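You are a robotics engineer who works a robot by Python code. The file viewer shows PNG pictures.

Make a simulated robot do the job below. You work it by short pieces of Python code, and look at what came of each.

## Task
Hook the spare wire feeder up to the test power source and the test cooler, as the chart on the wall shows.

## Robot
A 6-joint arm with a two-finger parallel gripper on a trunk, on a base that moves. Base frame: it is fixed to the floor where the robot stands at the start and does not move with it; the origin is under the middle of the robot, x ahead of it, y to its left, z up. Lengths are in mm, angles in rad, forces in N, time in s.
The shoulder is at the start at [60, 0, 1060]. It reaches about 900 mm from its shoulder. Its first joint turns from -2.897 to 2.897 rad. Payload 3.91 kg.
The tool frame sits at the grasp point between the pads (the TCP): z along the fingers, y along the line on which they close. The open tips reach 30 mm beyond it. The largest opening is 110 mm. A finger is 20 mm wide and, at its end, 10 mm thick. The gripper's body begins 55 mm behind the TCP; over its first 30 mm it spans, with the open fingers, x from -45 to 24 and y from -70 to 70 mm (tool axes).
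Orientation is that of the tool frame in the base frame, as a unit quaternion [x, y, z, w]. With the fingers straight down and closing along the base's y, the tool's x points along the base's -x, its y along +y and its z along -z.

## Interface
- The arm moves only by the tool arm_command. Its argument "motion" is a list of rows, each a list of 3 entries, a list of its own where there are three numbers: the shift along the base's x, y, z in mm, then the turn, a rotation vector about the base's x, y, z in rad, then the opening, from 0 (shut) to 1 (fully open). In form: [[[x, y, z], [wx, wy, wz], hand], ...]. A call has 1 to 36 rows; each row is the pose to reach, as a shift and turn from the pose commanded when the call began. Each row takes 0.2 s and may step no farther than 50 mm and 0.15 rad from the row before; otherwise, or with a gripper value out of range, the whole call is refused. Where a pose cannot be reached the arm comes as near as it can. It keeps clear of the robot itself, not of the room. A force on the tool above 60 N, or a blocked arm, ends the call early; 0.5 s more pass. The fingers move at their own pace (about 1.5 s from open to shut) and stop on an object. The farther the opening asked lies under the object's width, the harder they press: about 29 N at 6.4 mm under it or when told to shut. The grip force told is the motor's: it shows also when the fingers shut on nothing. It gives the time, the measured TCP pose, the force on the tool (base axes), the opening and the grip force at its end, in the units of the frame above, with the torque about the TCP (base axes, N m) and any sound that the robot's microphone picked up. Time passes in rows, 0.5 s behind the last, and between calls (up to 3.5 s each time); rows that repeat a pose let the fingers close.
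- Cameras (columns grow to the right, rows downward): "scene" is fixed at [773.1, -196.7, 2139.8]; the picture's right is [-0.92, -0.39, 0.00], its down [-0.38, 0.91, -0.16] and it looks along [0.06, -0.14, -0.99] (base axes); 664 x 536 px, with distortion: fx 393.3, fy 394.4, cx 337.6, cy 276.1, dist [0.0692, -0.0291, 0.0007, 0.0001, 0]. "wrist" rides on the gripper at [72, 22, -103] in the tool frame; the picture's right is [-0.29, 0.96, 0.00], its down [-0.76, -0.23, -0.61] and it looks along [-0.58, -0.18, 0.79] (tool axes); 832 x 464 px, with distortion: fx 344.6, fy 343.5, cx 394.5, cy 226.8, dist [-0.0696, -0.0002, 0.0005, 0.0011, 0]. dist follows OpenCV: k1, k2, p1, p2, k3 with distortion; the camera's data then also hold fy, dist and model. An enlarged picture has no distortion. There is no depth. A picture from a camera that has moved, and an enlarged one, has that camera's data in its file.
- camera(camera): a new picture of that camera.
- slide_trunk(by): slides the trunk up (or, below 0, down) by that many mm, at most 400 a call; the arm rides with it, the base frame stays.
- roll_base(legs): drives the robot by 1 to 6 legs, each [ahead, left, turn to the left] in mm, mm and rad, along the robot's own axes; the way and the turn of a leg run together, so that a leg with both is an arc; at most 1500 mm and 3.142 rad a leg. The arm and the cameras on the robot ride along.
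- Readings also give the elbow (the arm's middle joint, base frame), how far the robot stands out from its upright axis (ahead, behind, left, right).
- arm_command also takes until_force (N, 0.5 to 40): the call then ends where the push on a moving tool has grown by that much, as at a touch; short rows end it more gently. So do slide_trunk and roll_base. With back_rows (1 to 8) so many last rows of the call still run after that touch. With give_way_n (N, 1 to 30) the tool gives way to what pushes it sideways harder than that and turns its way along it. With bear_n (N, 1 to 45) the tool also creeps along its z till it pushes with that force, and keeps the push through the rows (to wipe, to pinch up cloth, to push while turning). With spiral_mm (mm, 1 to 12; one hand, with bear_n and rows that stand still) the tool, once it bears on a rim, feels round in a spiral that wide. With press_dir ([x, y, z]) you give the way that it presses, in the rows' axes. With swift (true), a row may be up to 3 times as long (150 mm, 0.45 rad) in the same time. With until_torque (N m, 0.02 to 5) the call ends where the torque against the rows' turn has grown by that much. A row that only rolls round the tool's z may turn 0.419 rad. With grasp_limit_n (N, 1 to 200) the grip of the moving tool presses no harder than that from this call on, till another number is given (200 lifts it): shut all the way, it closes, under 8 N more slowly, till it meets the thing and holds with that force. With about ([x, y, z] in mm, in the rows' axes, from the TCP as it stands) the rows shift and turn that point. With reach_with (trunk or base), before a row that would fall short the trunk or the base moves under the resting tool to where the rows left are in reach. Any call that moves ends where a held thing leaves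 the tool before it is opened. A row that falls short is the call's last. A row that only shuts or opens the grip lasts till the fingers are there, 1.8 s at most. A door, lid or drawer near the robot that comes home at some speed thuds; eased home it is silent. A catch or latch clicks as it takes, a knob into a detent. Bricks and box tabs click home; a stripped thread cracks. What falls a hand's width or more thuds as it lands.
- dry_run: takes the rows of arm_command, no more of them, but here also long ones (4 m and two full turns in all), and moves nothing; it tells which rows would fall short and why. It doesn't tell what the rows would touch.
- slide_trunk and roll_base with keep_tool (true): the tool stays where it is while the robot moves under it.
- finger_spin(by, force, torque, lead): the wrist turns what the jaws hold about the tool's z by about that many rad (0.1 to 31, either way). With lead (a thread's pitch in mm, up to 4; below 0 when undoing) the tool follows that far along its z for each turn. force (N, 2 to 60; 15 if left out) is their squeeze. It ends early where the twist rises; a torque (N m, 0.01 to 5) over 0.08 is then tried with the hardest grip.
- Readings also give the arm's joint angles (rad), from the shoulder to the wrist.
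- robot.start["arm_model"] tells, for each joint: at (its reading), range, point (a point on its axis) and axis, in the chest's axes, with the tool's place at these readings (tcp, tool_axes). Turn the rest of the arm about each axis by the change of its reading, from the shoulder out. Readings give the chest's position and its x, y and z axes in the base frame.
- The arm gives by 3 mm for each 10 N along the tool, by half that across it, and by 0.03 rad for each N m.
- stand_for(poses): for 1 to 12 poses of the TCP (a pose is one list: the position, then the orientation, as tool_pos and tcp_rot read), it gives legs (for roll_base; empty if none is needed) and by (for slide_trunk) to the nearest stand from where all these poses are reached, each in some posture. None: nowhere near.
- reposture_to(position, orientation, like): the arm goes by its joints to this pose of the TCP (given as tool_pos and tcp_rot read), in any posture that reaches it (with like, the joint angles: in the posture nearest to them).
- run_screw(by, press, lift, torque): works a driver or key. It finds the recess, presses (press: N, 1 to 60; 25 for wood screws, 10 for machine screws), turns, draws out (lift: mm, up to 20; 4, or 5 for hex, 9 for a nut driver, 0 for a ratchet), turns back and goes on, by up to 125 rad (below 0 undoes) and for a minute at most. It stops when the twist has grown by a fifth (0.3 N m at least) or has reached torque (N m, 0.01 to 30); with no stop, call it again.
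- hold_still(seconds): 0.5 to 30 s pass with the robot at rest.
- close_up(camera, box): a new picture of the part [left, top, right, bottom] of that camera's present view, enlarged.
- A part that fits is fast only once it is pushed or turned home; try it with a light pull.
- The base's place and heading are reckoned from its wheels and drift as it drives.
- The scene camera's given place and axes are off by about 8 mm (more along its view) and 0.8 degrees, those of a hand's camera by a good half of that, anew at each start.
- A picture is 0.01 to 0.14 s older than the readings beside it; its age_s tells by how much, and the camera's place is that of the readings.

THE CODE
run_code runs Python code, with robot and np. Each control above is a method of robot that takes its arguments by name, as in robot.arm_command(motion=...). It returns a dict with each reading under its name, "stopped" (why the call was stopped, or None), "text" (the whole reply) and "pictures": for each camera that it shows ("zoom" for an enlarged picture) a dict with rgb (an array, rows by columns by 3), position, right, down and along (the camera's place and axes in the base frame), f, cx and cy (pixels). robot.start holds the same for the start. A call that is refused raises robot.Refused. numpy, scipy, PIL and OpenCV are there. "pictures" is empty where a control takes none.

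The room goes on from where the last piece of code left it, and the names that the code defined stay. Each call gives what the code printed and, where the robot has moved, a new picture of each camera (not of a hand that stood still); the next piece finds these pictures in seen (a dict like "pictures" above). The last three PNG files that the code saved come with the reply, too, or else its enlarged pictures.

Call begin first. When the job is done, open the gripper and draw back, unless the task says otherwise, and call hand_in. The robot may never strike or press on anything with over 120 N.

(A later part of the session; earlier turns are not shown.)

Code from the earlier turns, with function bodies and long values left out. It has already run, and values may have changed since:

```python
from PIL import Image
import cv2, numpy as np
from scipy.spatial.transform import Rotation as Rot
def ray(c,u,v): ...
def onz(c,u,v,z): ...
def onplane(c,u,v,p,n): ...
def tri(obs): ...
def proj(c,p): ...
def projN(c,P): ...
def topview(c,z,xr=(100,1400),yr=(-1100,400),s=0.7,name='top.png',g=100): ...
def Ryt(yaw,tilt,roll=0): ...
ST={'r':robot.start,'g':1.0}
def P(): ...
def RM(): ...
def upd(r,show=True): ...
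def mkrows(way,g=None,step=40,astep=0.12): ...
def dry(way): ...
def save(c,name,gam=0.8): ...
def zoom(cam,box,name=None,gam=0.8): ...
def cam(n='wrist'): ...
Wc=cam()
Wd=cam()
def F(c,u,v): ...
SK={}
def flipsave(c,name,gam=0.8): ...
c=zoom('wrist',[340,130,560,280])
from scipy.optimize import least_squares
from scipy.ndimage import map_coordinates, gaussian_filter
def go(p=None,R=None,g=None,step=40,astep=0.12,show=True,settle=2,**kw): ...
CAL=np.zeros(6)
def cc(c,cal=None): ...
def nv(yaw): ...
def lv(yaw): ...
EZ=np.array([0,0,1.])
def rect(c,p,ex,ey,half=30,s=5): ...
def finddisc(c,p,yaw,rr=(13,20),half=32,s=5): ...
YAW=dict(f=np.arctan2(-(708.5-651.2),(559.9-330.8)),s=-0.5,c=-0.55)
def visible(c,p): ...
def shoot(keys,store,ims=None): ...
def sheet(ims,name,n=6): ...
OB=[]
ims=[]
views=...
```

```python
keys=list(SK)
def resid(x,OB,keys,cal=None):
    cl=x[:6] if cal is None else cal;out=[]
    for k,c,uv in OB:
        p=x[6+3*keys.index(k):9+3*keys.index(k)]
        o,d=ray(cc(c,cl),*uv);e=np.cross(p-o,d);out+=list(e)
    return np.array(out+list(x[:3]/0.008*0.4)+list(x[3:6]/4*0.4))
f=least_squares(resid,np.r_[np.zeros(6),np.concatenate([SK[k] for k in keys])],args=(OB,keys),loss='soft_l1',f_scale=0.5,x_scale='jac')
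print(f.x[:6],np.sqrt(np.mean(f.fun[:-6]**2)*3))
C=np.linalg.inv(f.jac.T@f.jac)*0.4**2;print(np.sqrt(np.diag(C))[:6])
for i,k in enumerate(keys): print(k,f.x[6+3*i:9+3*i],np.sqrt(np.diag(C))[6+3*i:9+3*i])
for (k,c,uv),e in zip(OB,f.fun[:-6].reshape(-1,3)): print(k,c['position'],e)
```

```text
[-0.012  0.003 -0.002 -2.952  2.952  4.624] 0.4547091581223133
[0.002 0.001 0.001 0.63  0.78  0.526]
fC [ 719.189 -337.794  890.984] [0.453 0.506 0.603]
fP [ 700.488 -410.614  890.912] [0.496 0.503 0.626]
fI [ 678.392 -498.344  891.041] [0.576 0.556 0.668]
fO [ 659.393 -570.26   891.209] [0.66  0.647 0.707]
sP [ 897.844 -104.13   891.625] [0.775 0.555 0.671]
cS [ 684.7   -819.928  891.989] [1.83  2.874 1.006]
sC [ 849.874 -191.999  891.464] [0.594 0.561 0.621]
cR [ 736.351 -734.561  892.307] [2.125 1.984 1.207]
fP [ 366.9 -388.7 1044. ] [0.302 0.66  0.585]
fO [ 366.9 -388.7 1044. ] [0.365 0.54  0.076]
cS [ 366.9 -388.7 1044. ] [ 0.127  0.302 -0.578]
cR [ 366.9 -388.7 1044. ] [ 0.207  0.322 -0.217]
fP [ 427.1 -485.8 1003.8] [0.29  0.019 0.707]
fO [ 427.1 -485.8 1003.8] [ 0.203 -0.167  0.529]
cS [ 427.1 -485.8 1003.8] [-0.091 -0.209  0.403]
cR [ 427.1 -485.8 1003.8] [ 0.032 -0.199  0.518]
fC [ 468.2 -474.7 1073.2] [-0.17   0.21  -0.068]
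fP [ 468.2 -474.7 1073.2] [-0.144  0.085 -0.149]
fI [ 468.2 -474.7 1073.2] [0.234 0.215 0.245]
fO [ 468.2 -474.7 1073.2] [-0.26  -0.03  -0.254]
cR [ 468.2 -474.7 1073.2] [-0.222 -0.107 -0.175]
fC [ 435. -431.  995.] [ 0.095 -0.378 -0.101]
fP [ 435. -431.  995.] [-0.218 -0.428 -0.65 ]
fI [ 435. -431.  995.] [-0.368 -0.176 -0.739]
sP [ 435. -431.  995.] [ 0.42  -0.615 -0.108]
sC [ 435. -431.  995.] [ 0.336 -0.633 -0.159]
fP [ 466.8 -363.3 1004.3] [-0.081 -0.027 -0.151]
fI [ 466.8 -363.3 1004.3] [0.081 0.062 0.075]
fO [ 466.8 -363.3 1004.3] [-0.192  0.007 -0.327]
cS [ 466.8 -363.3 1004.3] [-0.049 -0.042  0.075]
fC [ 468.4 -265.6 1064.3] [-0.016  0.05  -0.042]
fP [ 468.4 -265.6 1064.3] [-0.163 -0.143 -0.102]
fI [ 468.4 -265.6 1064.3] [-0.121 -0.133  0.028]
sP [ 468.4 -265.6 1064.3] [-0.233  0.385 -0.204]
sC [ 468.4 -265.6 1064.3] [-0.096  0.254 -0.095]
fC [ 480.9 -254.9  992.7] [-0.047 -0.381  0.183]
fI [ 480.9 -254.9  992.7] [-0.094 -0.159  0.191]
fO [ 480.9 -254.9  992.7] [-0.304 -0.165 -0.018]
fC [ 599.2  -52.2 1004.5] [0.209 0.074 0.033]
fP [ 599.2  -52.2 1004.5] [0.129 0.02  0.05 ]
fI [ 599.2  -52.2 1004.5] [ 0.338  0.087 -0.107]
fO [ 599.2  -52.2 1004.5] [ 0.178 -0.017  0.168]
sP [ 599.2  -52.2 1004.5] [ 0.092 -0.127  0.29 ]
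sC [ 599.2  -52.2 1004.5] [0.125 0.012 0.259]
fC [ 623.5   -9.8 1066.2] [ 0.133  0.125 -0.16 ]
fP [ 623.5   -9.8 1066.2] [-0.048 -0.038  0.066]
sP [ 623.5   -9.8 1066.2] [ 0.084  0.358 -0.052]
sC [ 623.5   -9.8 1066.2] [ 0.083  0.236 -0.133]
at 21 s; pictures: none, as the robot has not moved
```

```python
CAL=f.x[:6].copy()
for i,k in enumerate(keys): SK[k]=f.x[6+3*i:9+3*i].copy()
def yawof(a,b):
    d=a-b;return np.arctan2(-d[0],d[1])
YAW=dict(f=yawof(SK['fC'],SK['fO']),s=yawof(SK['sP'],SK['sC']),c=yawof(SK['cR'],SK['cS']));print(YAW)
r=go((600,-280,940),Ryt(-0.3,0.2),g=0.35)
r=upd(robot.hold_still(seconds=1))
def toolcam(c):
    c=cc(c);R=RM();d=dict(c);d['position']=R.T@(c['position']-P())
    for k in('right','down','along'): d[k]=R.T@c[k]
    return d
w=cam();T=toolcam(w);print(T['position'],T['along'])
gap=ST['r']['finger_gap']
ims=[]
z=zoom('wrist',[300,80,560,290],'a.png',0.6);Tz=toolcam(z)
for sgn in(1,-1):
    im=rect(Tz,(0,sgn*gap/2,10),np.array([1.,0,0]),np.array([0,0,1.]),(25,30),10)
    im=np.clip(255*(im/255.)**0.5,0,255).astype('u1')
    for a in range(0,601,100): cv2.line(im,(0,a),(500,a),(255,255,0),1);cv2.putText(im,str(a//10-20),(2,a-2),0,0.5,(255,255,0))
    for a in range(50,501,100): cv2.line(im,(a,0),(a,600),(255,255,0),1);cv2.putText(im,str(a//10-25),(a+2,14),0,0.5,(255,255,0))
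    ims.append(im)
sheet(ims,'b.png')
u,v=proj(cc(w),(570,-290,848));print(u,v)
flipsave(zoom('wrist',[max(0,u-170),max(0,v-90),u+170,v+90]),'c.png')
```

```text
{'f': np.float64(-0.25176669339796853), 's': np.float64(-0.4997115173534702), 'c': np.float64(-0.5441234198725937)}
t 23.9 pos [599.2, -278.6, 939.2] F [0.6, 0.4, 0.4] T [0.01, 0.01, -0.02] gap 38.5 0.0 q [0.492, 0.916, 0.0, 1.075, 0.051, 0.953, -0.215] STOP: None {}
t 24.9 pos [598.8, -278.2, 939.4] F [-0.8, -0.2, -0.6] T [-0.03, -0.01, -0.02] gap 38.5 0.2 q [0.492, 0.915, 0.0, 1.077, 0.051, 0.951, -0.215] STOP: None {}
[  69.306   18.246 -101.46 ] [-0.593 -0.179  0.785]
337.48347457674146 56.13788142698803
at 25 s; pictures: scene, wrist, a.png, b.png, c.png
```

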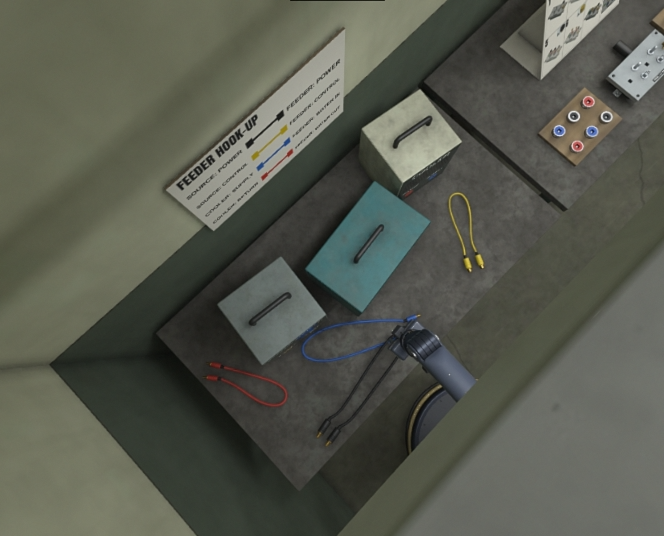

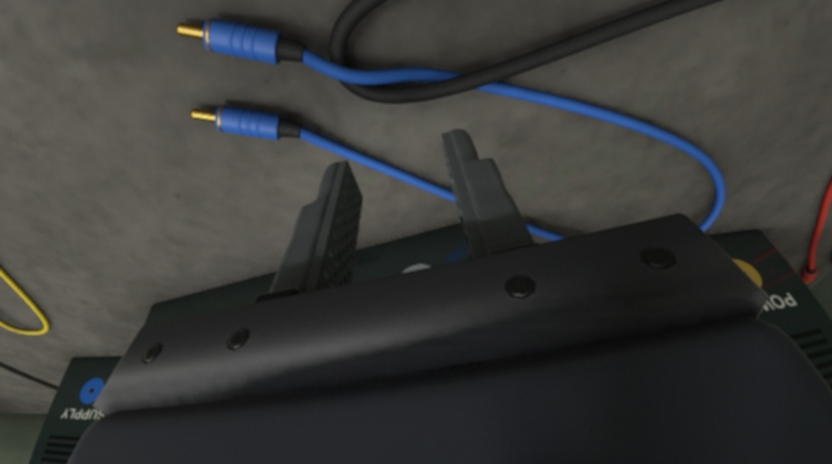

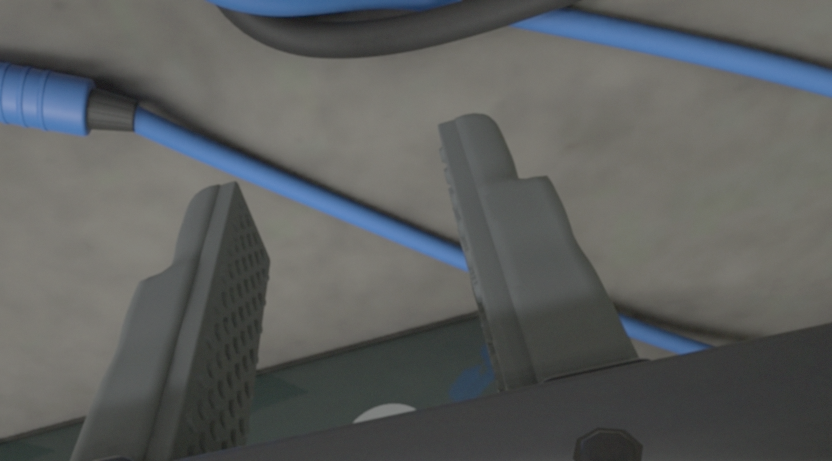

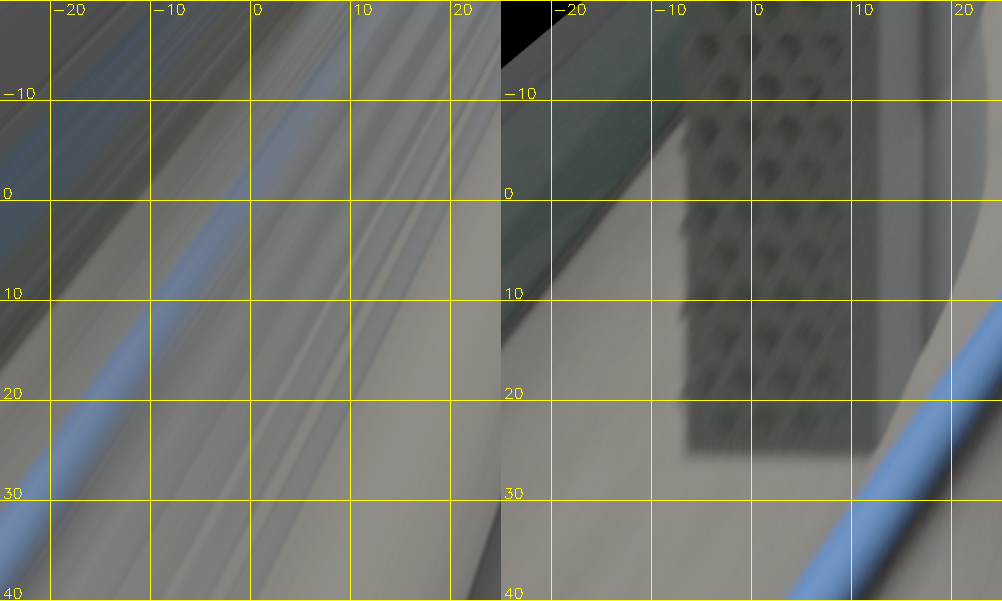

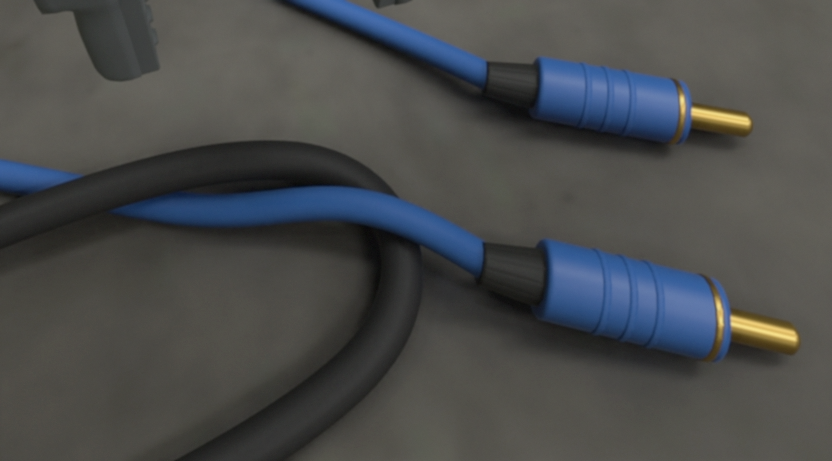

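```python
We=cam()
r=go((560,-450,930),Ryt(-0.5,0.0),g=0.1)
r=go((560,-450,890))
r=go((560,-450,862),step=2,until_force=3,settle=0)
print(r['text'])
r=upd(robot.hold_still(seconds=0.5))
r=go(P()+[0,0,60])
```

```text
t 26.6 pos [558.4, -451.7, 927.2] F [1.1, 0.2, -0.3] T [-0.05, 0.01, -0.03] gap 11.3 0.1 q [0.738, 1.286, 0.0, 0.368, -0.002, 1.494, -0.236] STOP: None {}
t 27.3 pos [560.4, -449.3, 894.1] F [-0.3, -0.3, -0.9] T [-0.01, 0.02, 0.01] gap 11.3 0.2 q [0.731, 1.316, 0.0, 0.41, -0.003, 1.421, -0.229] STOP: None {}
t 30.6 pos [562.3, -446.0, 871.0] F [-0.3, -0.3, 1.4] T [0.01, 0.0, -0.02] gap 11.3 0.1 q [0.728, 1.347, 0.0, 0.415, -0.003, 1.382, -0.225] STOP: stopped in row 14: the force on the tool changed by as much as was asked; the commanded pose now lies on the row's line, as far along as the tool got {}
clock: 30.6
tool_pos: [562.3, -446.0, 871.0]
tcp_rot: [0.249, 0.969, 0.0, -0.002]
contact_force: [-0.3, -0.3, 1.4]
torque: [0.01, 0.0, -0.02]
finger_gap: 11.3
grasp_force: 0.1
joint angles: [0.728, 1.347, 0.0, 0.415, -0.003, 1.382, -0.225]
elbow: [321.4, -233.0, 1169.4]
joints allow a turn about the tool's z of: [3.142, -2.793]
trunk travel left (down, up): [-500.0, 90.0]
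robot x, y, heading: [2.4, -2.3, -0.001]
stands out: [618.0, 296.0, 296.0, 508.0]
chest position: [0.4, -0.2, 1060.7]
chest axes: [[1.0, 0.0, -0.0009], [0.0, 1.0, 0.0007], [0.0009, -0.0007, 1.0]]
stopped in row 14: the force on the tool changed by as much as was asked; the commanded pose now lies on the row's line, as far along as the tool got
t 31.1 pos [563.2, -448.7, 869.4] F [-0.8, -0.3, 0.0] T [-0.02, 0.01, 0.03] gap 11.3 0.2 q [0.728, 1.351, 0.0, 0.41, -0.002, 1.386, -0.225] STOP: None {}
t 31.9 pos [562.0, -448.6, 926.0] F [0.3, -0.5, -0.3] T [-0.02, 0.01, -0.04] gap 11.3 0.0 q [0.73, 1.283, 0.0, 0.374, -0.003, 1.489, -0.227] STOP: None {}
at 32 s; pictures: scene, wrist
```

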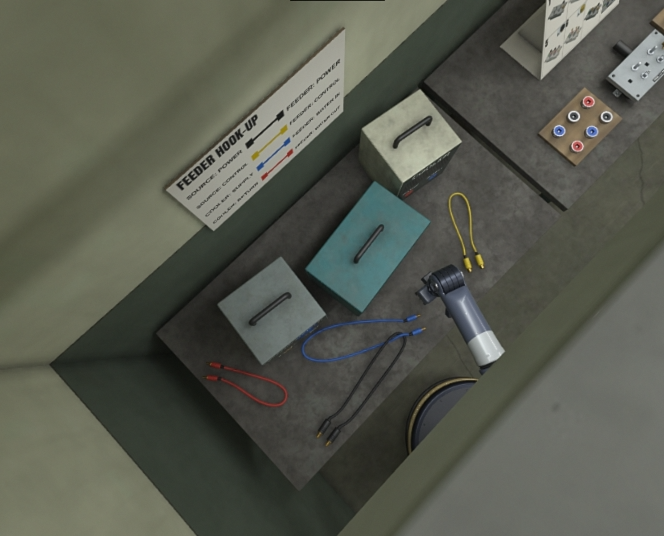

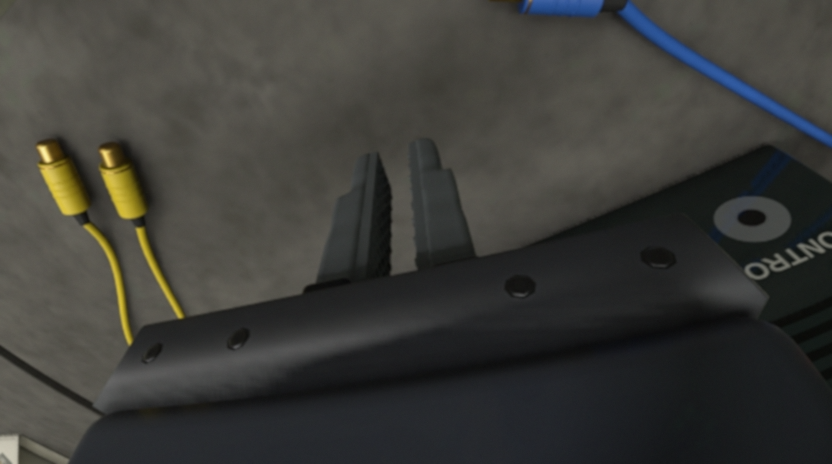

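```python
def rel(d,w=(0,0,0),n=1,settle=0,show=True,**kw):
    rows=[[(np.array(d)*i/n).tolist(),(np.array(w)*i/n).tolist(),ST['g']] for i in range(1,n+1)]
    return upd(robot.arm_command(motion=rows+[rows[-1]]*settle,**kw),show)
for i in range(3): r=upd(robot.hold_still(seconds=0.5));print(r['chest position'],r['tcp_rot'])
for i in range(2): r=rel((0,0,0),settle=3);print(r['chest position'])
for d in [(0,0,20),(0,0,-20),(20,0,0),(-20,0,0),(0,20,0),(0,-20,0),(0,0,2),(0,0,-2)]:
    print(d);r=rel(d,n=2);r=upd(robot.hold_still(seconds=1.0));print(r['chest position'])
```

```text
t 32.4 pos [562.0, -448.6, 925.8] F [0.3, -0.2, -0.4] T [0.01, 0.04, -0.01] gap 11.3 0.0 q [0.73, 1.283, 0.0, 0.374, -0.003, 1.489, -0.227] STOP: None {}
[0.5, -0.3, 1060.7] [0.249, 0.969, 0.0, -0.002]
t 32.9 pos [562.0, -448.6, 925.7] F [-0.2, -0.1, -0.4] T [-0.01, -0.02, -0.04] gap 11.3 0.1 q [0.73, 1.283, 0.0, 0.374, -0.003, 1.489, -0.227] STOP: None {}
[0.5, -0.3, 1060.7] [0.249, 0.969, 0.0, -0.002]
t 33.4 pos [562.0, -448.6, 925.8] F [-0.2, 0.2, 0.5] T [0.0, 0.0, 0.01] gap 11.3 0.0 q [0.73, 1.283, 0.0, 0.374, -0.003, 1.489, -0.227] STOP: None {}
[0.5, -0.3, 1060.7] [0.249, 0.969, 0.0, -0.002]
t 34.3 pos [562.0, -448.6, 925.8] F [-0.3, 0.6, -0.2] T [0.03, -0.02, -0.01] gap 11.3 0.1 q [0.73, 1.283, 0.0, 0.374, -0.003, 1.489, -0.227] STOP: None {}
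[0.5, -0.3, 1060.7]
t 35.2 pos [562.0, -448.6, 925.8] F [1.0, -0.5, -0.1] T [0.0, -0.01, 0.02] gap 11.3 0.0 q [0.73, 1.283, 0.0, 0.374, -0.003, 1.489, -0.227] STOP: None {}
[0.5, -0.3, 1060.7]
(0, 0, 20)
t 36.0 pos [562.2, -447.2, 949.8] F [0.6, -0.7, 0.0] T [0.01, 0.0, 0.01] gap 11.3 0.0 q [0.728, 1.26, 0.0, 0.354, -0.003, 1.531, -0.225] STOP: None {}
t 37.0 pos [562.2, -447.3, 949.5] F [-0.2, -0.1, 0.1] T [-0.03, -0.05, -0.02] gap 11.3 0.1 q [0.728, 1.26, 0.0, 0.353, -0.003, 1.532, -0.225] STOP: None {}
[0.5, -0.2, 1060.7]
(0, 0, -20)
t 37.9 pos [563.0, -446.5, 930.0] F [0.9, 1.5, 0.3] T [-0.03, 0.02, 0.0] gap 11.3 0.1 q [0.726, 1.279, 0.0, 0.374, -0.003, 1.494, -0.223] STOP: None {}
t 38.9 pos [563.2, -446.5, 930.5] F [0.4, 0.0, -0.1] T [0.0, -0.01, -0.01] gap 11.3 0.0 q [0.726, 1.278, 0.0, 0.374, -0.003, 1.492, -0.223] STOP: None {}
[0.5, -0.2, 1060.7]
(20, 0, 0)
t 39.6 pos [583.2, -447.4, 929.0] F [0.2, -0.1, -0.7] T [0.0, 0.01, -0.04] gap 11.3 0.0 q [0.707, 1.379, 0.0, 0.175, -0.003, 1.593, -0.204] STOP: None {}
t 40.6 pos [583.0, -447.5, 929.2] F [-0.3, 0.5, -0.1] T [0.01, 0.01, 0.02] gap 11.3 0.0 q [0.707, 1.377, 0.0, 0.176, -0.002, 1.592, -0.206] STOP: None {}
[0.5, -0.3, 1060.7]
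(-20, 0, 0)
t 41.4 pos [561.7, -448.3, 929.9] F [-0.9, 0.1, 0.3] T [0.04, 0.0, 0.03] gap 11.3 0.0 q [0.728, 1.278, 0.0, 0.377, -0.002, 1.489, -0.225] STOP: None {}
t 42.4 pos [562.1, -448.1, 929.6] F [0.3, -0.5, -0.2] T [0.04, 0.0, -0.03] gap 11.3 0.0 q [0.728, 1.279, 0.0, 0.374, -0.003, 1.491, -0.225] STOP: None {}
[0.5, -0.3, 1060.7]
(0, 20, 0)
t 43.2 pos [562.9, -428.8, 929.2] F [-0.3, 0.1, 0.4] T [0.02, -0.04, -0.02] gap 11.3 0.1 q [0.705, 1.223, 0.0, 0.49, -0.003, 1.431, -0.202] STOP: None {}
t 44.2 pos [563.0, -429.1, 929.4] F [-0.1, -0.9, 0.0] T [0.02, -0.03, 0.01] gap 11.3 0.0 q [0.705, 1.223, 0.0, 0.487, -0.003, 1.433, -0.202] STOP: None {}
[0.5, -0.2, 1060.7]
(0, -20, 0)
t 45.1 pos [562.8, -448.7, 928.2] F [0.3, 0.5, 0.4] T [-0.03, -0.03, -0.02] gap 11.3 0.0 q [0.73, 1.285, 0.0, 0.37, -0.002, 1.492, -0.227] STOP: None {}
t 46.1 pos [563.0, -448.5, 928.4] F [0.2, 0.2, 0.5] T [-0.02, 0.02, 0.0] gap 11.3 0.1 q [0.728, 1.283, 0.0, 0.372, -0.003, 1.491, -0.227] STOP: None {}
[0.5, -0.3, 1060.7]
(0, 0, 2)
t 47.0 pos [562.3, -449.3, 932.7] F [0.3, 0.2, -0.5] T [0.02, -0.02, 0.04] gap 11.3 0.1 q [0.73, 1.283, 0.0, 0.36, -0.003, 1.501, -0.227] STOP: None {}
t 48.0 pos [562.3, -449.2, 932.8] F [-0.4, -0.7, -0.6] T [-0.02, -0.01, 0.0] gap 11.3 0.0 q [0.728, 1.283, 0.0, 0.361, -0.003, 1.501, -0.227] STOP: None {}
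[0.5, -0.3, 1060.7]
(0, 0, -2)
t 48.7 pos [564.1, -448.8, 930.8] F [0.3, -0.4, 0.9] T [0.01, 0.05, 0.02] gap 11.3 0.1 q [0.728, 1.285, 0.0, 0.363, -0.003, 1.499, -0.225] STOP: None {}
t 49.7 pos [564.0, -448.9, 931.0] F [0.7, 0.7, 0.0] T [-0.03, 0.0, -0.02] gap 11.3 0.1 q [0.728, 1.285, 0.0, 0.363, -0.003, 1.497, -0.225] STOP: None {}
[0.5, -0.3, 1060.7]
at 50 s; pictures: scene, wrist
```

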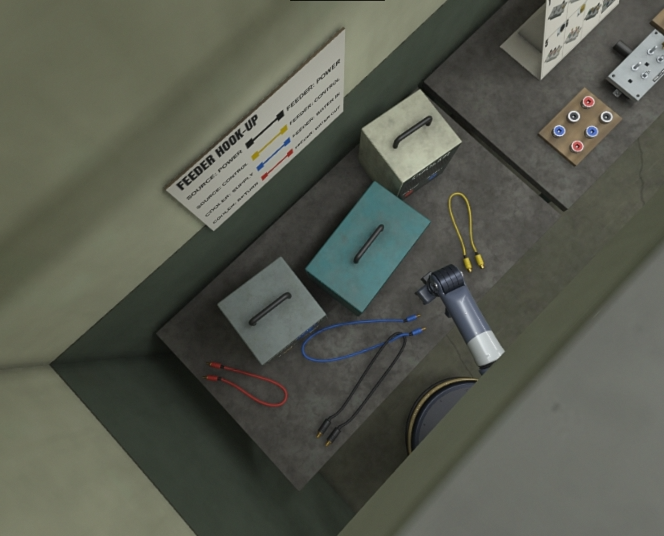

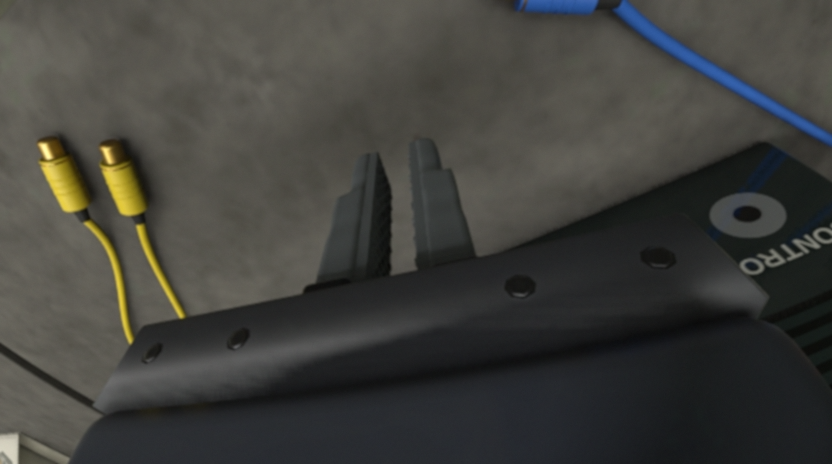

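```python
ST['cp']=np.array([562.9,-448.2,929.6]);ST['cR']=RM()
def sync(): ST['cp']=P();ST['cR']=RM()
def mkrows(way,g=None,step=40,astep=0.12):
    p0=ST['cp'];Rr=ST['cR'];rows=[];pp=p0;Rp=Rr
    g=ST['g'] if g is None else g
    for p,R in way:
        p=pp if p is None else np.array(p,float);R=Rp if R is None else R
        w=Rot.from_matrix(R@Rp.T).as_rotvec()
        n=max(1,int(np.ceil(max(np.linalg.norm(p-pp)/step,np.linalg.norm(w)/astep))))
        for i in range(1,n+1):
            Ri=Rot.from_rotvec(w*i/n).as_matrix()@Rp
            rows.append([(pp+(p-pp)*i/n-p0).tolist(),Rot.from_matrix(Ri@Rr.T).as_rotvec().tolist(),g])
        pp=p;Rp=R
    return rows
def send(rows,show=True,**kw):
    r=upd(robot.arm_command(motion=rows,**kw),show)
    if r['stopped'] or any(k in kw for k in('bear_n','give_way_n')): sync()
    else:
        ST['cp']=ST['cp']+rows[-1][0];ST['cR']=Rot.from_rotvec(rows[-1][1]).as_matrix()@ST['cR']
        if np.linalg.norm(ST['cp']-P())>8: print('OFF',ST['cp']-P())
    for l in r['text'].split('\n'):
        if any(s in l.lower() for s in('sound','heard','click','thud','microphone')): print('  >>',l)
    return r
def path(way,g=None,step=40,astep=0.12,show=True,settle=2,**kw):
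    if g is not None: ST['g']=g
    rows=mkrows(way,step=step,astep=astep);rows+= [rows[-1]]*settle
    p0=ST['cp'].copy();Rr=ST['cR'].copy()
    ab=[(p0+a,Rot.from_rotvec(b).as_matrix()@Rr) for a,b,_ in rows]
    for i in range(0,len(ab),36):
        rr=[[(p-ST['cp']).tolist(),Rot.from_matrix(R@ST['cR'].T).as_rotvec().tolist(),ST['g']] for p,R in ab[i:i+36]]
        r=send(rr,show,**kw)
        if r['stopped']: break
    return r
def go(p=None,R=None,**kw): return path([(p,R)],**kw)
def rel(d,**kw): return go(ST['cp']+np.array(d,float),None,**kw)
def hold(s=0.5,show=True): return upd(robot.hold_still(seconds=s),show)
# kinematics for planning
AM=robot.start['arm_model'];JI=[0,1,3,4,5,6]
def fk(q):
    T=np.eye(4)
    for j,a in zip(JI,q):
        R=Rot.from_rotvec(np.array(AM['axis'][j])*(a-AM['at'][j])).as_matrix();p=np.array(AM['point'][j])
        M=np.eye(4);M[:3,:3]=R;M[:3,3]=p-R@p;T=T@M
    return T[:3,:3]@AM['tcp']+T[:3,3],T[:3,:3]@np.array(AM['tool_axes']).T
LO=np.array([AM['range'][j][0] for j in JI]);HI=np.array([AM['range'][j][1] for j in JI])
def ik(p,R,base=None,q0=None,cz=None):
    b=ST['r']['robot x, y, heading'] if base is None else base
    cz=ST['r']['chest position'][2] if cz is None else cz
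    Rb=Rot.from_euler('z',b[2]).as_matrix();pl=Rb.T@(np.array(p,float)-[b[0],b[1],cz]);Rl=Rb.T@R
    if q0 is None:
        a=-np.arctan2(pl[1],pl[0]-60);y=np.arctan2(Rl[1,1],Rl[0,1])-np.pi/2
        q0=np.clip([a,0.7,1.2,0,1.0,(-a-y+np.pi)%(2*np.pi)-np.pi],LO+.01,HI-.01)
    def e(q):
        pp,RR=fk(q);return np.r_[pp-pl,200*Rot.from_matrix(RR@Rl.T).as_rotvec()]
    f=least_squares(e,q0,bounds=(LO,HI));return f.x,round(float(np.linalg.norm(f.fun)),1)
print(ik(P(),RM()),ST['r']['joint angles'])
way=[((560,-400,1050),Ryt(-0.45,0.5)),((560,-250,1330),Ryt(-0.4,2.2))]
dry(way)
r=path(way)
flipsave(cam(),'a.png')
```

```text
(array([ 0.726,  1.281,  0.373, -0.003,  1.493, -0.223]), 0.0) [0.728, 1.285, 0.0, 0.363, -0.003, 1.497, -0.225]
would fall short: row 3 (row 3: joint 4 at its end (1 is at the shoulder); short by 81.0 mm and 0.419 rad; another posture of the arm reaches the last pose; with reach_with the robot looks for a place from which the rows are in reach)
t 53.5 pos [559.6, -290.2, 1255.5] F [-0.1, 0.0, -0.9] T [-0.01, 0.0, 0.0] gap 11.3 0.1 q [0.592, 0.36, 0.0, 1.726, 2.862, 0.712, -2.887] STOP: None {}
OFF [ 0.4 40.2 74.5]
at 54 s; pictures: scene, wrist, a.png
```

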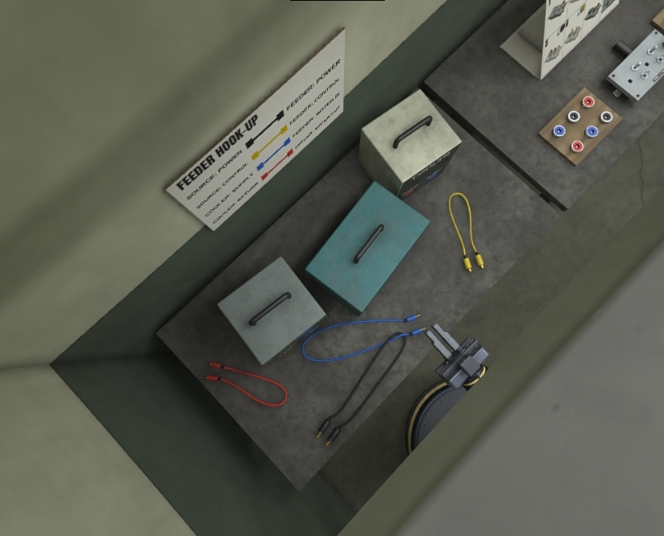

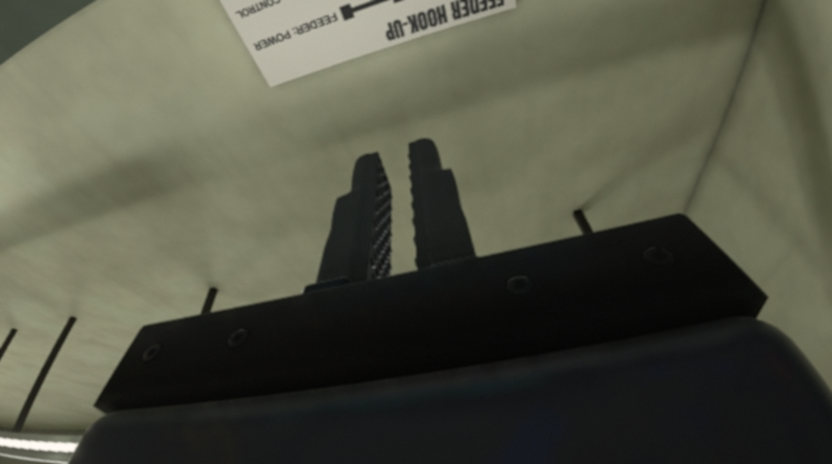

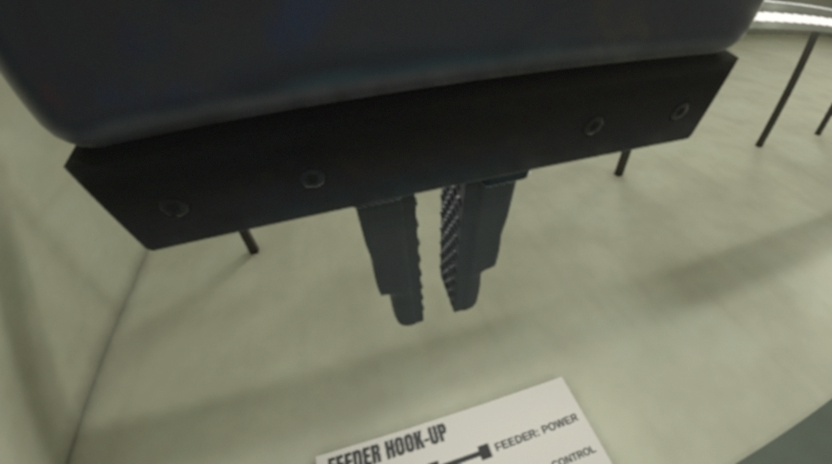

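```python
def quat(R): return Rot.from_matrix(R).as_quat().tolist()
def q7(q): return [float(a) for a in np.insert(q,2,0)]
def repost(p,R,q0=None):
    q,e=ik(p,R,q0=q0);print('ik',q,e);assert e<2
    r=upd(robot.reposture_to(position=[float(a) for a in p],orientation=quat(R),like=q7(q)));ST['cp']=np.array(p,float);ST['cR']=R;return r
r=repost((480,-100,1170),Ryt(-0.2,0.3))
r=upd(robot.roll_base(legs=[[0,0,-0.385],[220,-120,0]]));print(r['text']);sync()
```

```text
ik [ 0.233  0.181  1.475  0.011  1.186 -0.037] 0.0
t 58.3 pos [479.1, -99.9, 1170.9] F [0.5, 0.6, 0.1] T [0.01, 0.04, 0.02] gap 11.3 0.0 q [0.239, 0.188, 0.0, 1.463, 0.014, 1.192, -0.044] STOP: None {}
t 61.6 pos [571.9, -467.4, 1169.0] F [0.6, -0.4, 0.1] T [0.0, 0.0, 0.0] gap 11.3 0.0 q [0.239, 0.188, 0.0, 1.464, 0.014, 1.19, -0.044] STOP: None {}
clock: 61.6
tool_pos: [571.9, -467.4, 1169.0]
tcp_rot: [0.285, 0.947, -0.043, 0.143]
contact_force: [0.6, -0.4, 0.1]
torque: [0.0, 0.0, 0.0]
finger_gap: 11.3
grasp_force: 0.0
joint angles: [0.239, 0.188, 0.0, 1.464, 0.014, 1.19, -0.044]
elbow: [251.8, -240.9, 1425.1]
trunk travel left (down, up): [-500.0, 90.0]
robot x, y, heading: [164.2, -194.7, -0.388]
stands out: [508.0, 296.0, 296.0, 296.0]
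chest position: [166.4, -195.5, 1060.7]
chest axes: [[0.9266, -0.376, -0.0005], [0.376, 0.9266, -0.0002], [0.0005, 0.0001, 1.0]]
at 62 s; pictures: scene, wrist
```

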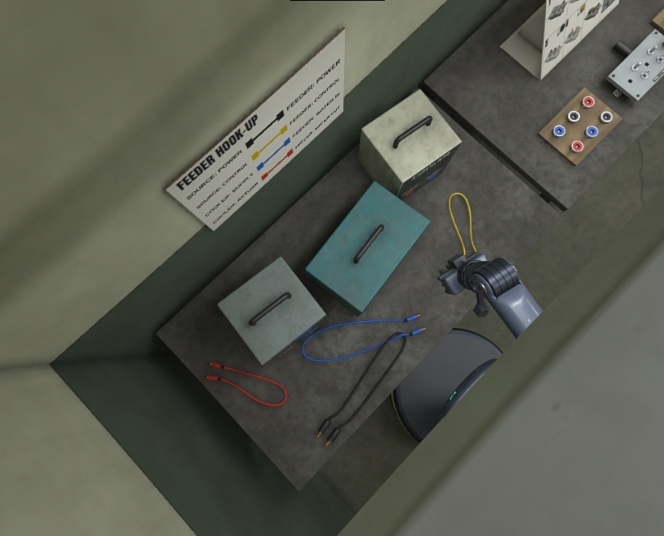

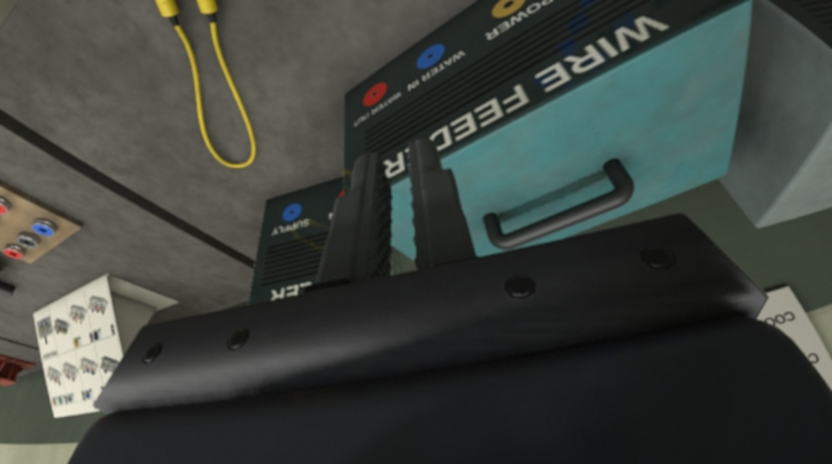

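```python
OB2=[];ims=[];WV=[]
views=[((540,-680,1000),Ryt(-0.6,0.5)),((580,-720,950),Ryt(-0.5,0.6)),((520,-620,950),Ryt(-0.7,0.55,0.3)),((580,-520,950),Ryt(-0.3,0.5)),((600,-400,960),Ryt(-0.2,0.45)),((680,-230,960),Ryt(-0.45,0.45)),((760,-80,960),Ryt(-0.4,0.5)),((800,30,980),Ryt(0.0,0.45))]
for p,R in views: print(ik(p,R))
r=dry(views)
assert 'every row' in r['text']
for p,R in views:
    r=go(p,R,g=0.9,settle=3)
    if r['stopped']: break
    WV.append(shoot(SK.keys(),OB2,ims))
```

```text
(array([ 0.652,  0.641,  1.441,  0.353,  0.63 , -0.681]), 0.0)
(array([ 0.658,  0.838,  1.306,  0.597,  0.549, -0.991]), 0.0)
(array([ 0.737,  0.657,  1.662,  0.909,  0.646, -1.208]), 0.0)
(array([ 0.41 ,  0.547,  1.803,  0.609,  0.412, -1.015]), 0.0)
(array([ 0.124,  0.422,  1.942,  0.378,  0.37 , -0.638]), 0.0)
(array([-0.457,  0.513,  1.796, -0.482,  0.484,  0.909]), 0.0)
(array([-0.761,  0.731,  1.431, -0.557,  0.686,  1.157]), 0.0)
(array([-0.855,  0.847,  1.128, -0.283,  0.779,  0.63 ]), 0.0)
every row is in reach
t 64.3 pos [541.5, -678.9, 1002.2] F [1.3, -0.7, -0.3] T [-0.03, 0.01, 0.01] gap 99.2 0.0 q [0.651, 0.63, 0.0, 1.443, 0.346, 0.637, -0.67] STOP: None {}
cS [ 683.433 -822.022  891.186] 17.05 1.0
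cR [ 734.924 -736.921  891.606] 16.94 1.0
t 65.4 pos [580.3, -718.3, 952.9] F [-0.1, -0.1, 0.8] T [-0.02, 0.03, 0.0] gap 99.2 0.1 q [0.661, 0.824, 0.0, 1.314, 0.59, 0.555, -0.988] STOP: None {}
cS [ 682.773 -823.113  890.42 ] 17.07 1.0
cR [ 734.41  -737.77   890.957] 16.95 1.0
t 66.7 pos [519.1, -622.7, 950.7] F [0.5, 0.5, -0.6] T [0.05, 0.0, 0.03] gap 99.2 0.1 q [0.747, 0.653, 0.0, 1.66, 0.901, 0.654, -1.201] STOP: None {}
fI [ 677.848 -500.456  890.517] 17.12 1.0
fO [ 658.639 -573.193  890.807] 17.06 0.73
cR [ 734.147 -738.204  892.205] 16.99 1.0
t 68.2 pos [580.4, -520.9, 949.8] F [0.9, 0.1, -0.9] T [0.0, 0.0, 0.02] gap 99.2 0.1 q [0.417, 0.543, 0.0, 1.806, 0.607, 0.415, -1.016] STOP: None {}
fC [ 718.298 -341.258  891.86 ] 17.04 1.0
fP [ 699.697 -413.692  891.86 ] 16.97 1.0
fI [ 677.821 -500.563  891.686] 17.06 1.0
fO [ 658.697 -572.969  892.028] 16.99 1.0
cS [ 682.8   -823.068  892.798] 16.25 0.39
t 69.9 pos [602.8, -398.8, 959.9] F [-0.2, -0.2, 0.8] T [0.0, -0.01, -0.01] gap 99.2 0.0 q [0.124, 0.419, 0.0, 1.939, 0.375, 0.377, -0.628] STOP: None {}
fC [ 718.278 -341.336  891.068] 15.73 0.46
fP [ 699.993 -412.538  890.529] 17.05 1.0
fI [ 678.026 -499.765  890.233] 17.09 0.74
fO [ 658.935 -572.044  890.609] 17.16 0.72
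sP [ 895.308 -108.775  892.273] 16.89 1.0
cS [ 683.52  -821.878  891.219] 17.12 1.0
sC [ 847.919 -195.579  891.868] 16.95 1.0
t 72.2 pos [683.8, -230.8, 963.1] F [-0.4, 0.4, -0.5] T [-0.01, 0.01, 0.0] gap 99.2 0.1 q [-0.452, 0.506, 0.0, 1.791, -0.473, 0.494, 0.894] STOP: None {}
fC [ 718.485 -340.533  890.329] 16.94 0.7
fP [ 699.846 -413.111  890.565] 17.18 0.67
fI [ 677.72  -500.956  890.041] 17.12 1.0
fO [ 658.835 -572.431  890.553] 17.07 1.0
sP [ 895.072 -109.207  891.74 ] 16.84 1.0
sC [ 843.621 -203.452  886.923] 16.85 0.16
t 73.9 pos [759.9, -79.8, 959.5] F [-0.6, 0.7, -0.1] T [-0.02, -0.03, -0.01] gap 99.2 0.1 q [-0.757, 0.721, 0.0, 1.442, -0.552, 0.684, 1.152] STOP: None {}
fC [ 719.552 -336.384  891.182] 16.94 1.0
fP [ 701.036 -408.485  891.199] 16.93 1.0
sP [ 897.026 -105.628  891.906] 16.85 1.0
sC [ 849.493 -192.695  891.604] 16.93 1.0
t 75.5 pos [801.6, 31.2, 978.4] F [-0.5, -1.1, 0.3] T [-0.02, -0.02, 0.02] gap 99.2 0.0 q [-0.852, 0.841, 0.0, 1.14, -0.286, 0.77, 0.635] STOP: None {}
sP [ 897.06  -105.566  891.57 ] 17.24 0.53
sC [ 849.195 -193.242  890.651] 17.01 1.0
at 76 s; pictures: scene, wrist, 176_zoom.png, 179_zoom.png, 180_zoom.png
```

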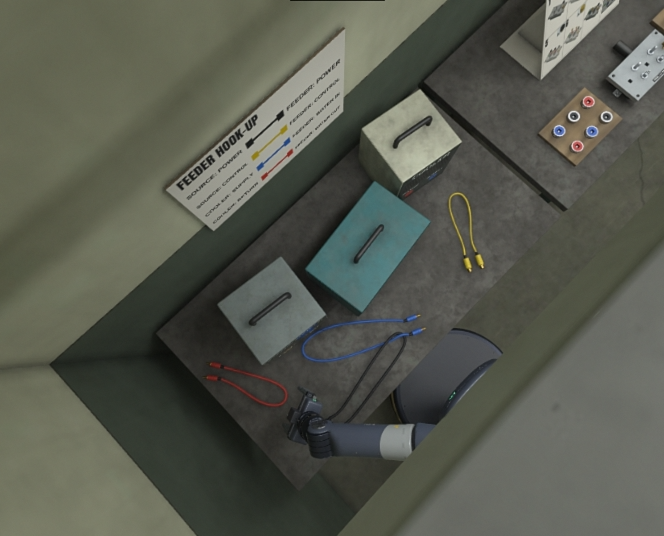

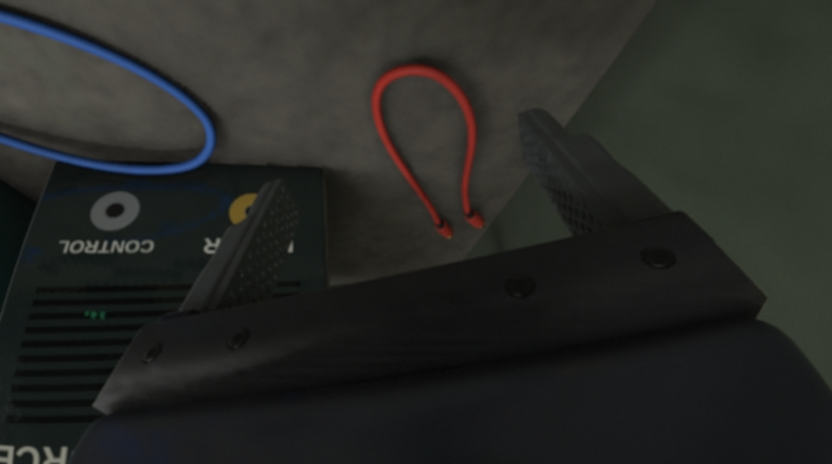

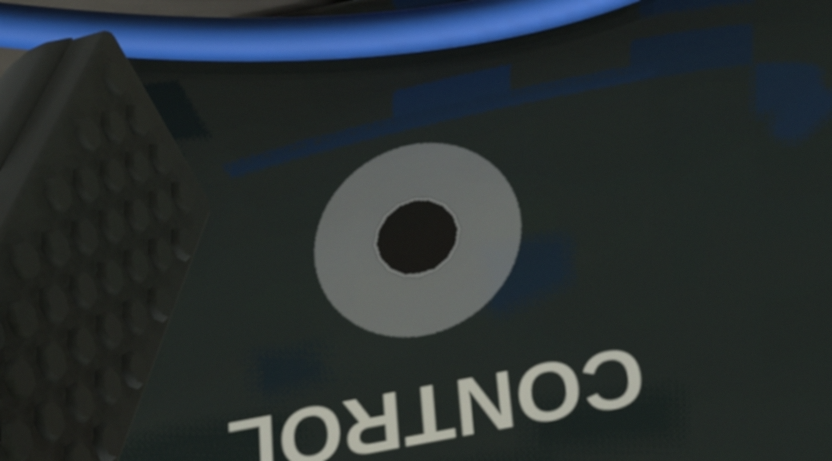

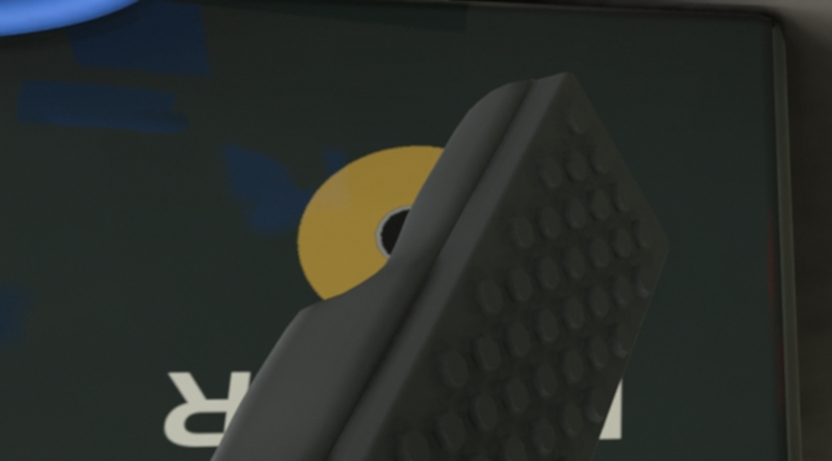

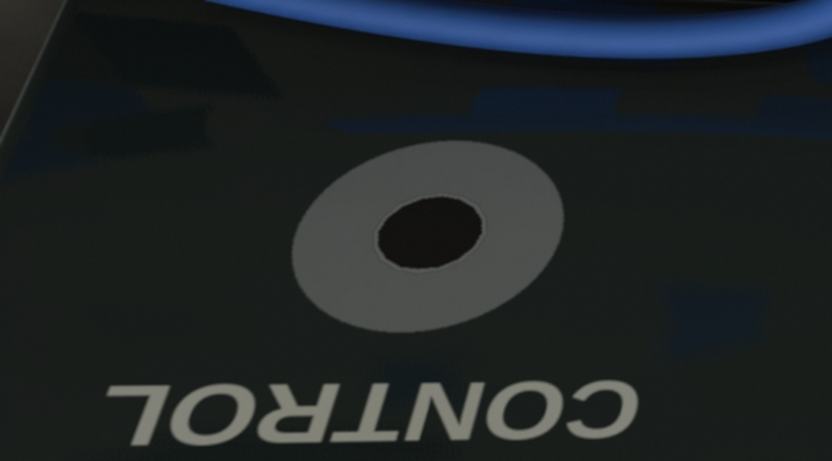

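```python
def resid2(x):
    cl=x[:6];out=[]
    Rz=Rot.from_euler('z',x[-1]).as_matrix();t=np.array([x[-3],x[-2],0])
    for S,old in((OB,1),(OB2,0)):
      for k,c,uv in S:
        p=x[6+3*keys.index(k):9+3*keys.index(k)]
        if old: p=Rz@p+t
        o,d=ray(cc(c,cl),*uv);out+=list(np.cross(p-o,d))
    return np.array(out+list(x[:3]/0.008*0.4)+list(x[3:6]/4*0.4))
f=least_squares(resid2,np.r_[CAL,np.concatenate([SK[k] for k in keys]),0,0,0],loss='soft_l1',f_scale=0.5,x_scale='jac')
print(f.x[:6],f.x[-3:],np.sqrt(np.mean(f.fun[:-6]**2)*3))
CAL=f.x[:6].copy()
for i,k in enumerate(keys): SK[k]=f.x[6+3*i:9+3*i].copy();print(k,SK[k])
YAW=dict(f=yawof(SK['fC'],SK['fO']),s=yawof(SK['sP'],SK['sC']),c=yawof(SK['cR'],SK['cS']));print(YAW)
TZ=840
topview(cc(WV[0]),TZ+5,xr=(350,850),yr=(-950,-450),s=1.6,name='a.png',g=50)
topview(cc(WV[4]),TZ+5,xr=(450,950),yr=(-600,-100),s=1.6,name='b.png',g=50)
topview(cc(WV[7]),TZ+5,xr=(700,1200),yr=(-250,250),s=1.6,name='c.png',g=50)
```

```text
[-0.01   0.001 -0.003 -2.13   3.94   4.368] [-1.369 -0.065  0.003] 0.653225839470792
fC [ 719.648 -339.884  891.274]
fP [ 700.595 -412.579  891.233]
fI [ 677.911 -500.161  891.468]
fO [ 658.731 -572.103  891.736]
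sP [ 899.169 -106.681  891.158]
cS [ 682.934 -821.627  891.818]
sC [ 850.626 -194.326  891.239]
cR [ 736.224 -737.849  891.383]
{'f': np.float64(-0.25654653112132236), 's': np.float64(-0.5057986075191138), 'c': np.float64(-0.5665273503383091)}
at 76 s; pictures: a.png, b.png, c.png
```

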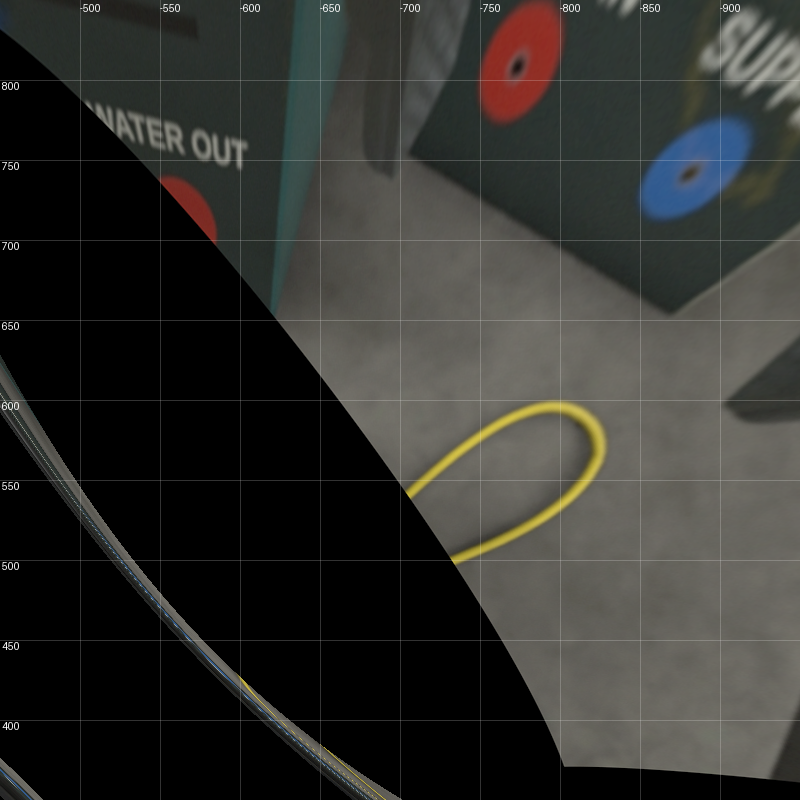

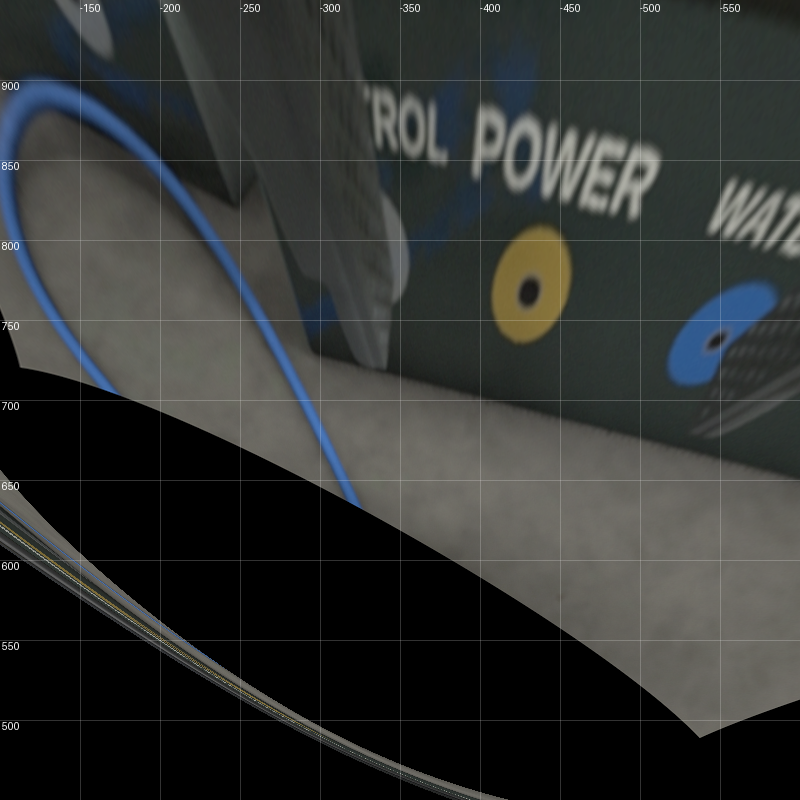

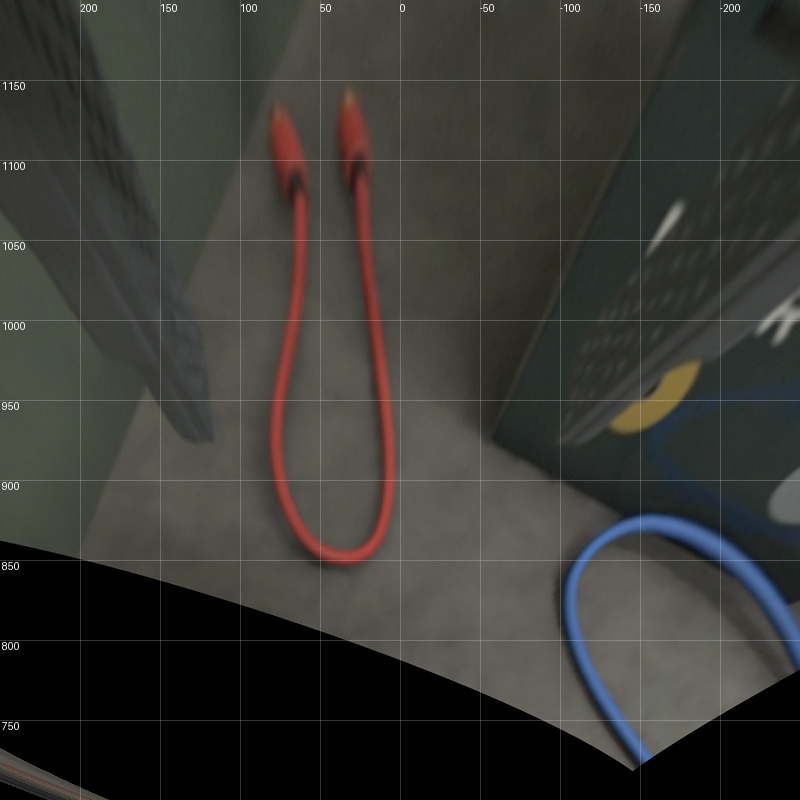

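```python
Sz=zoom('scene',[190,170,510,460])
topview(Sz,TZ+5,xr=(350,1200),yr=(-950,200),s=1.0,name='a.png',g=50)
print(onz(cc(We),178,29,848),onz(cc(We),192,115,848))
```

```text
[ 514.709 -342.146  848.   ] [ 546.498 -377.655  848.   ]
at 76 s; pictures: a.png
```

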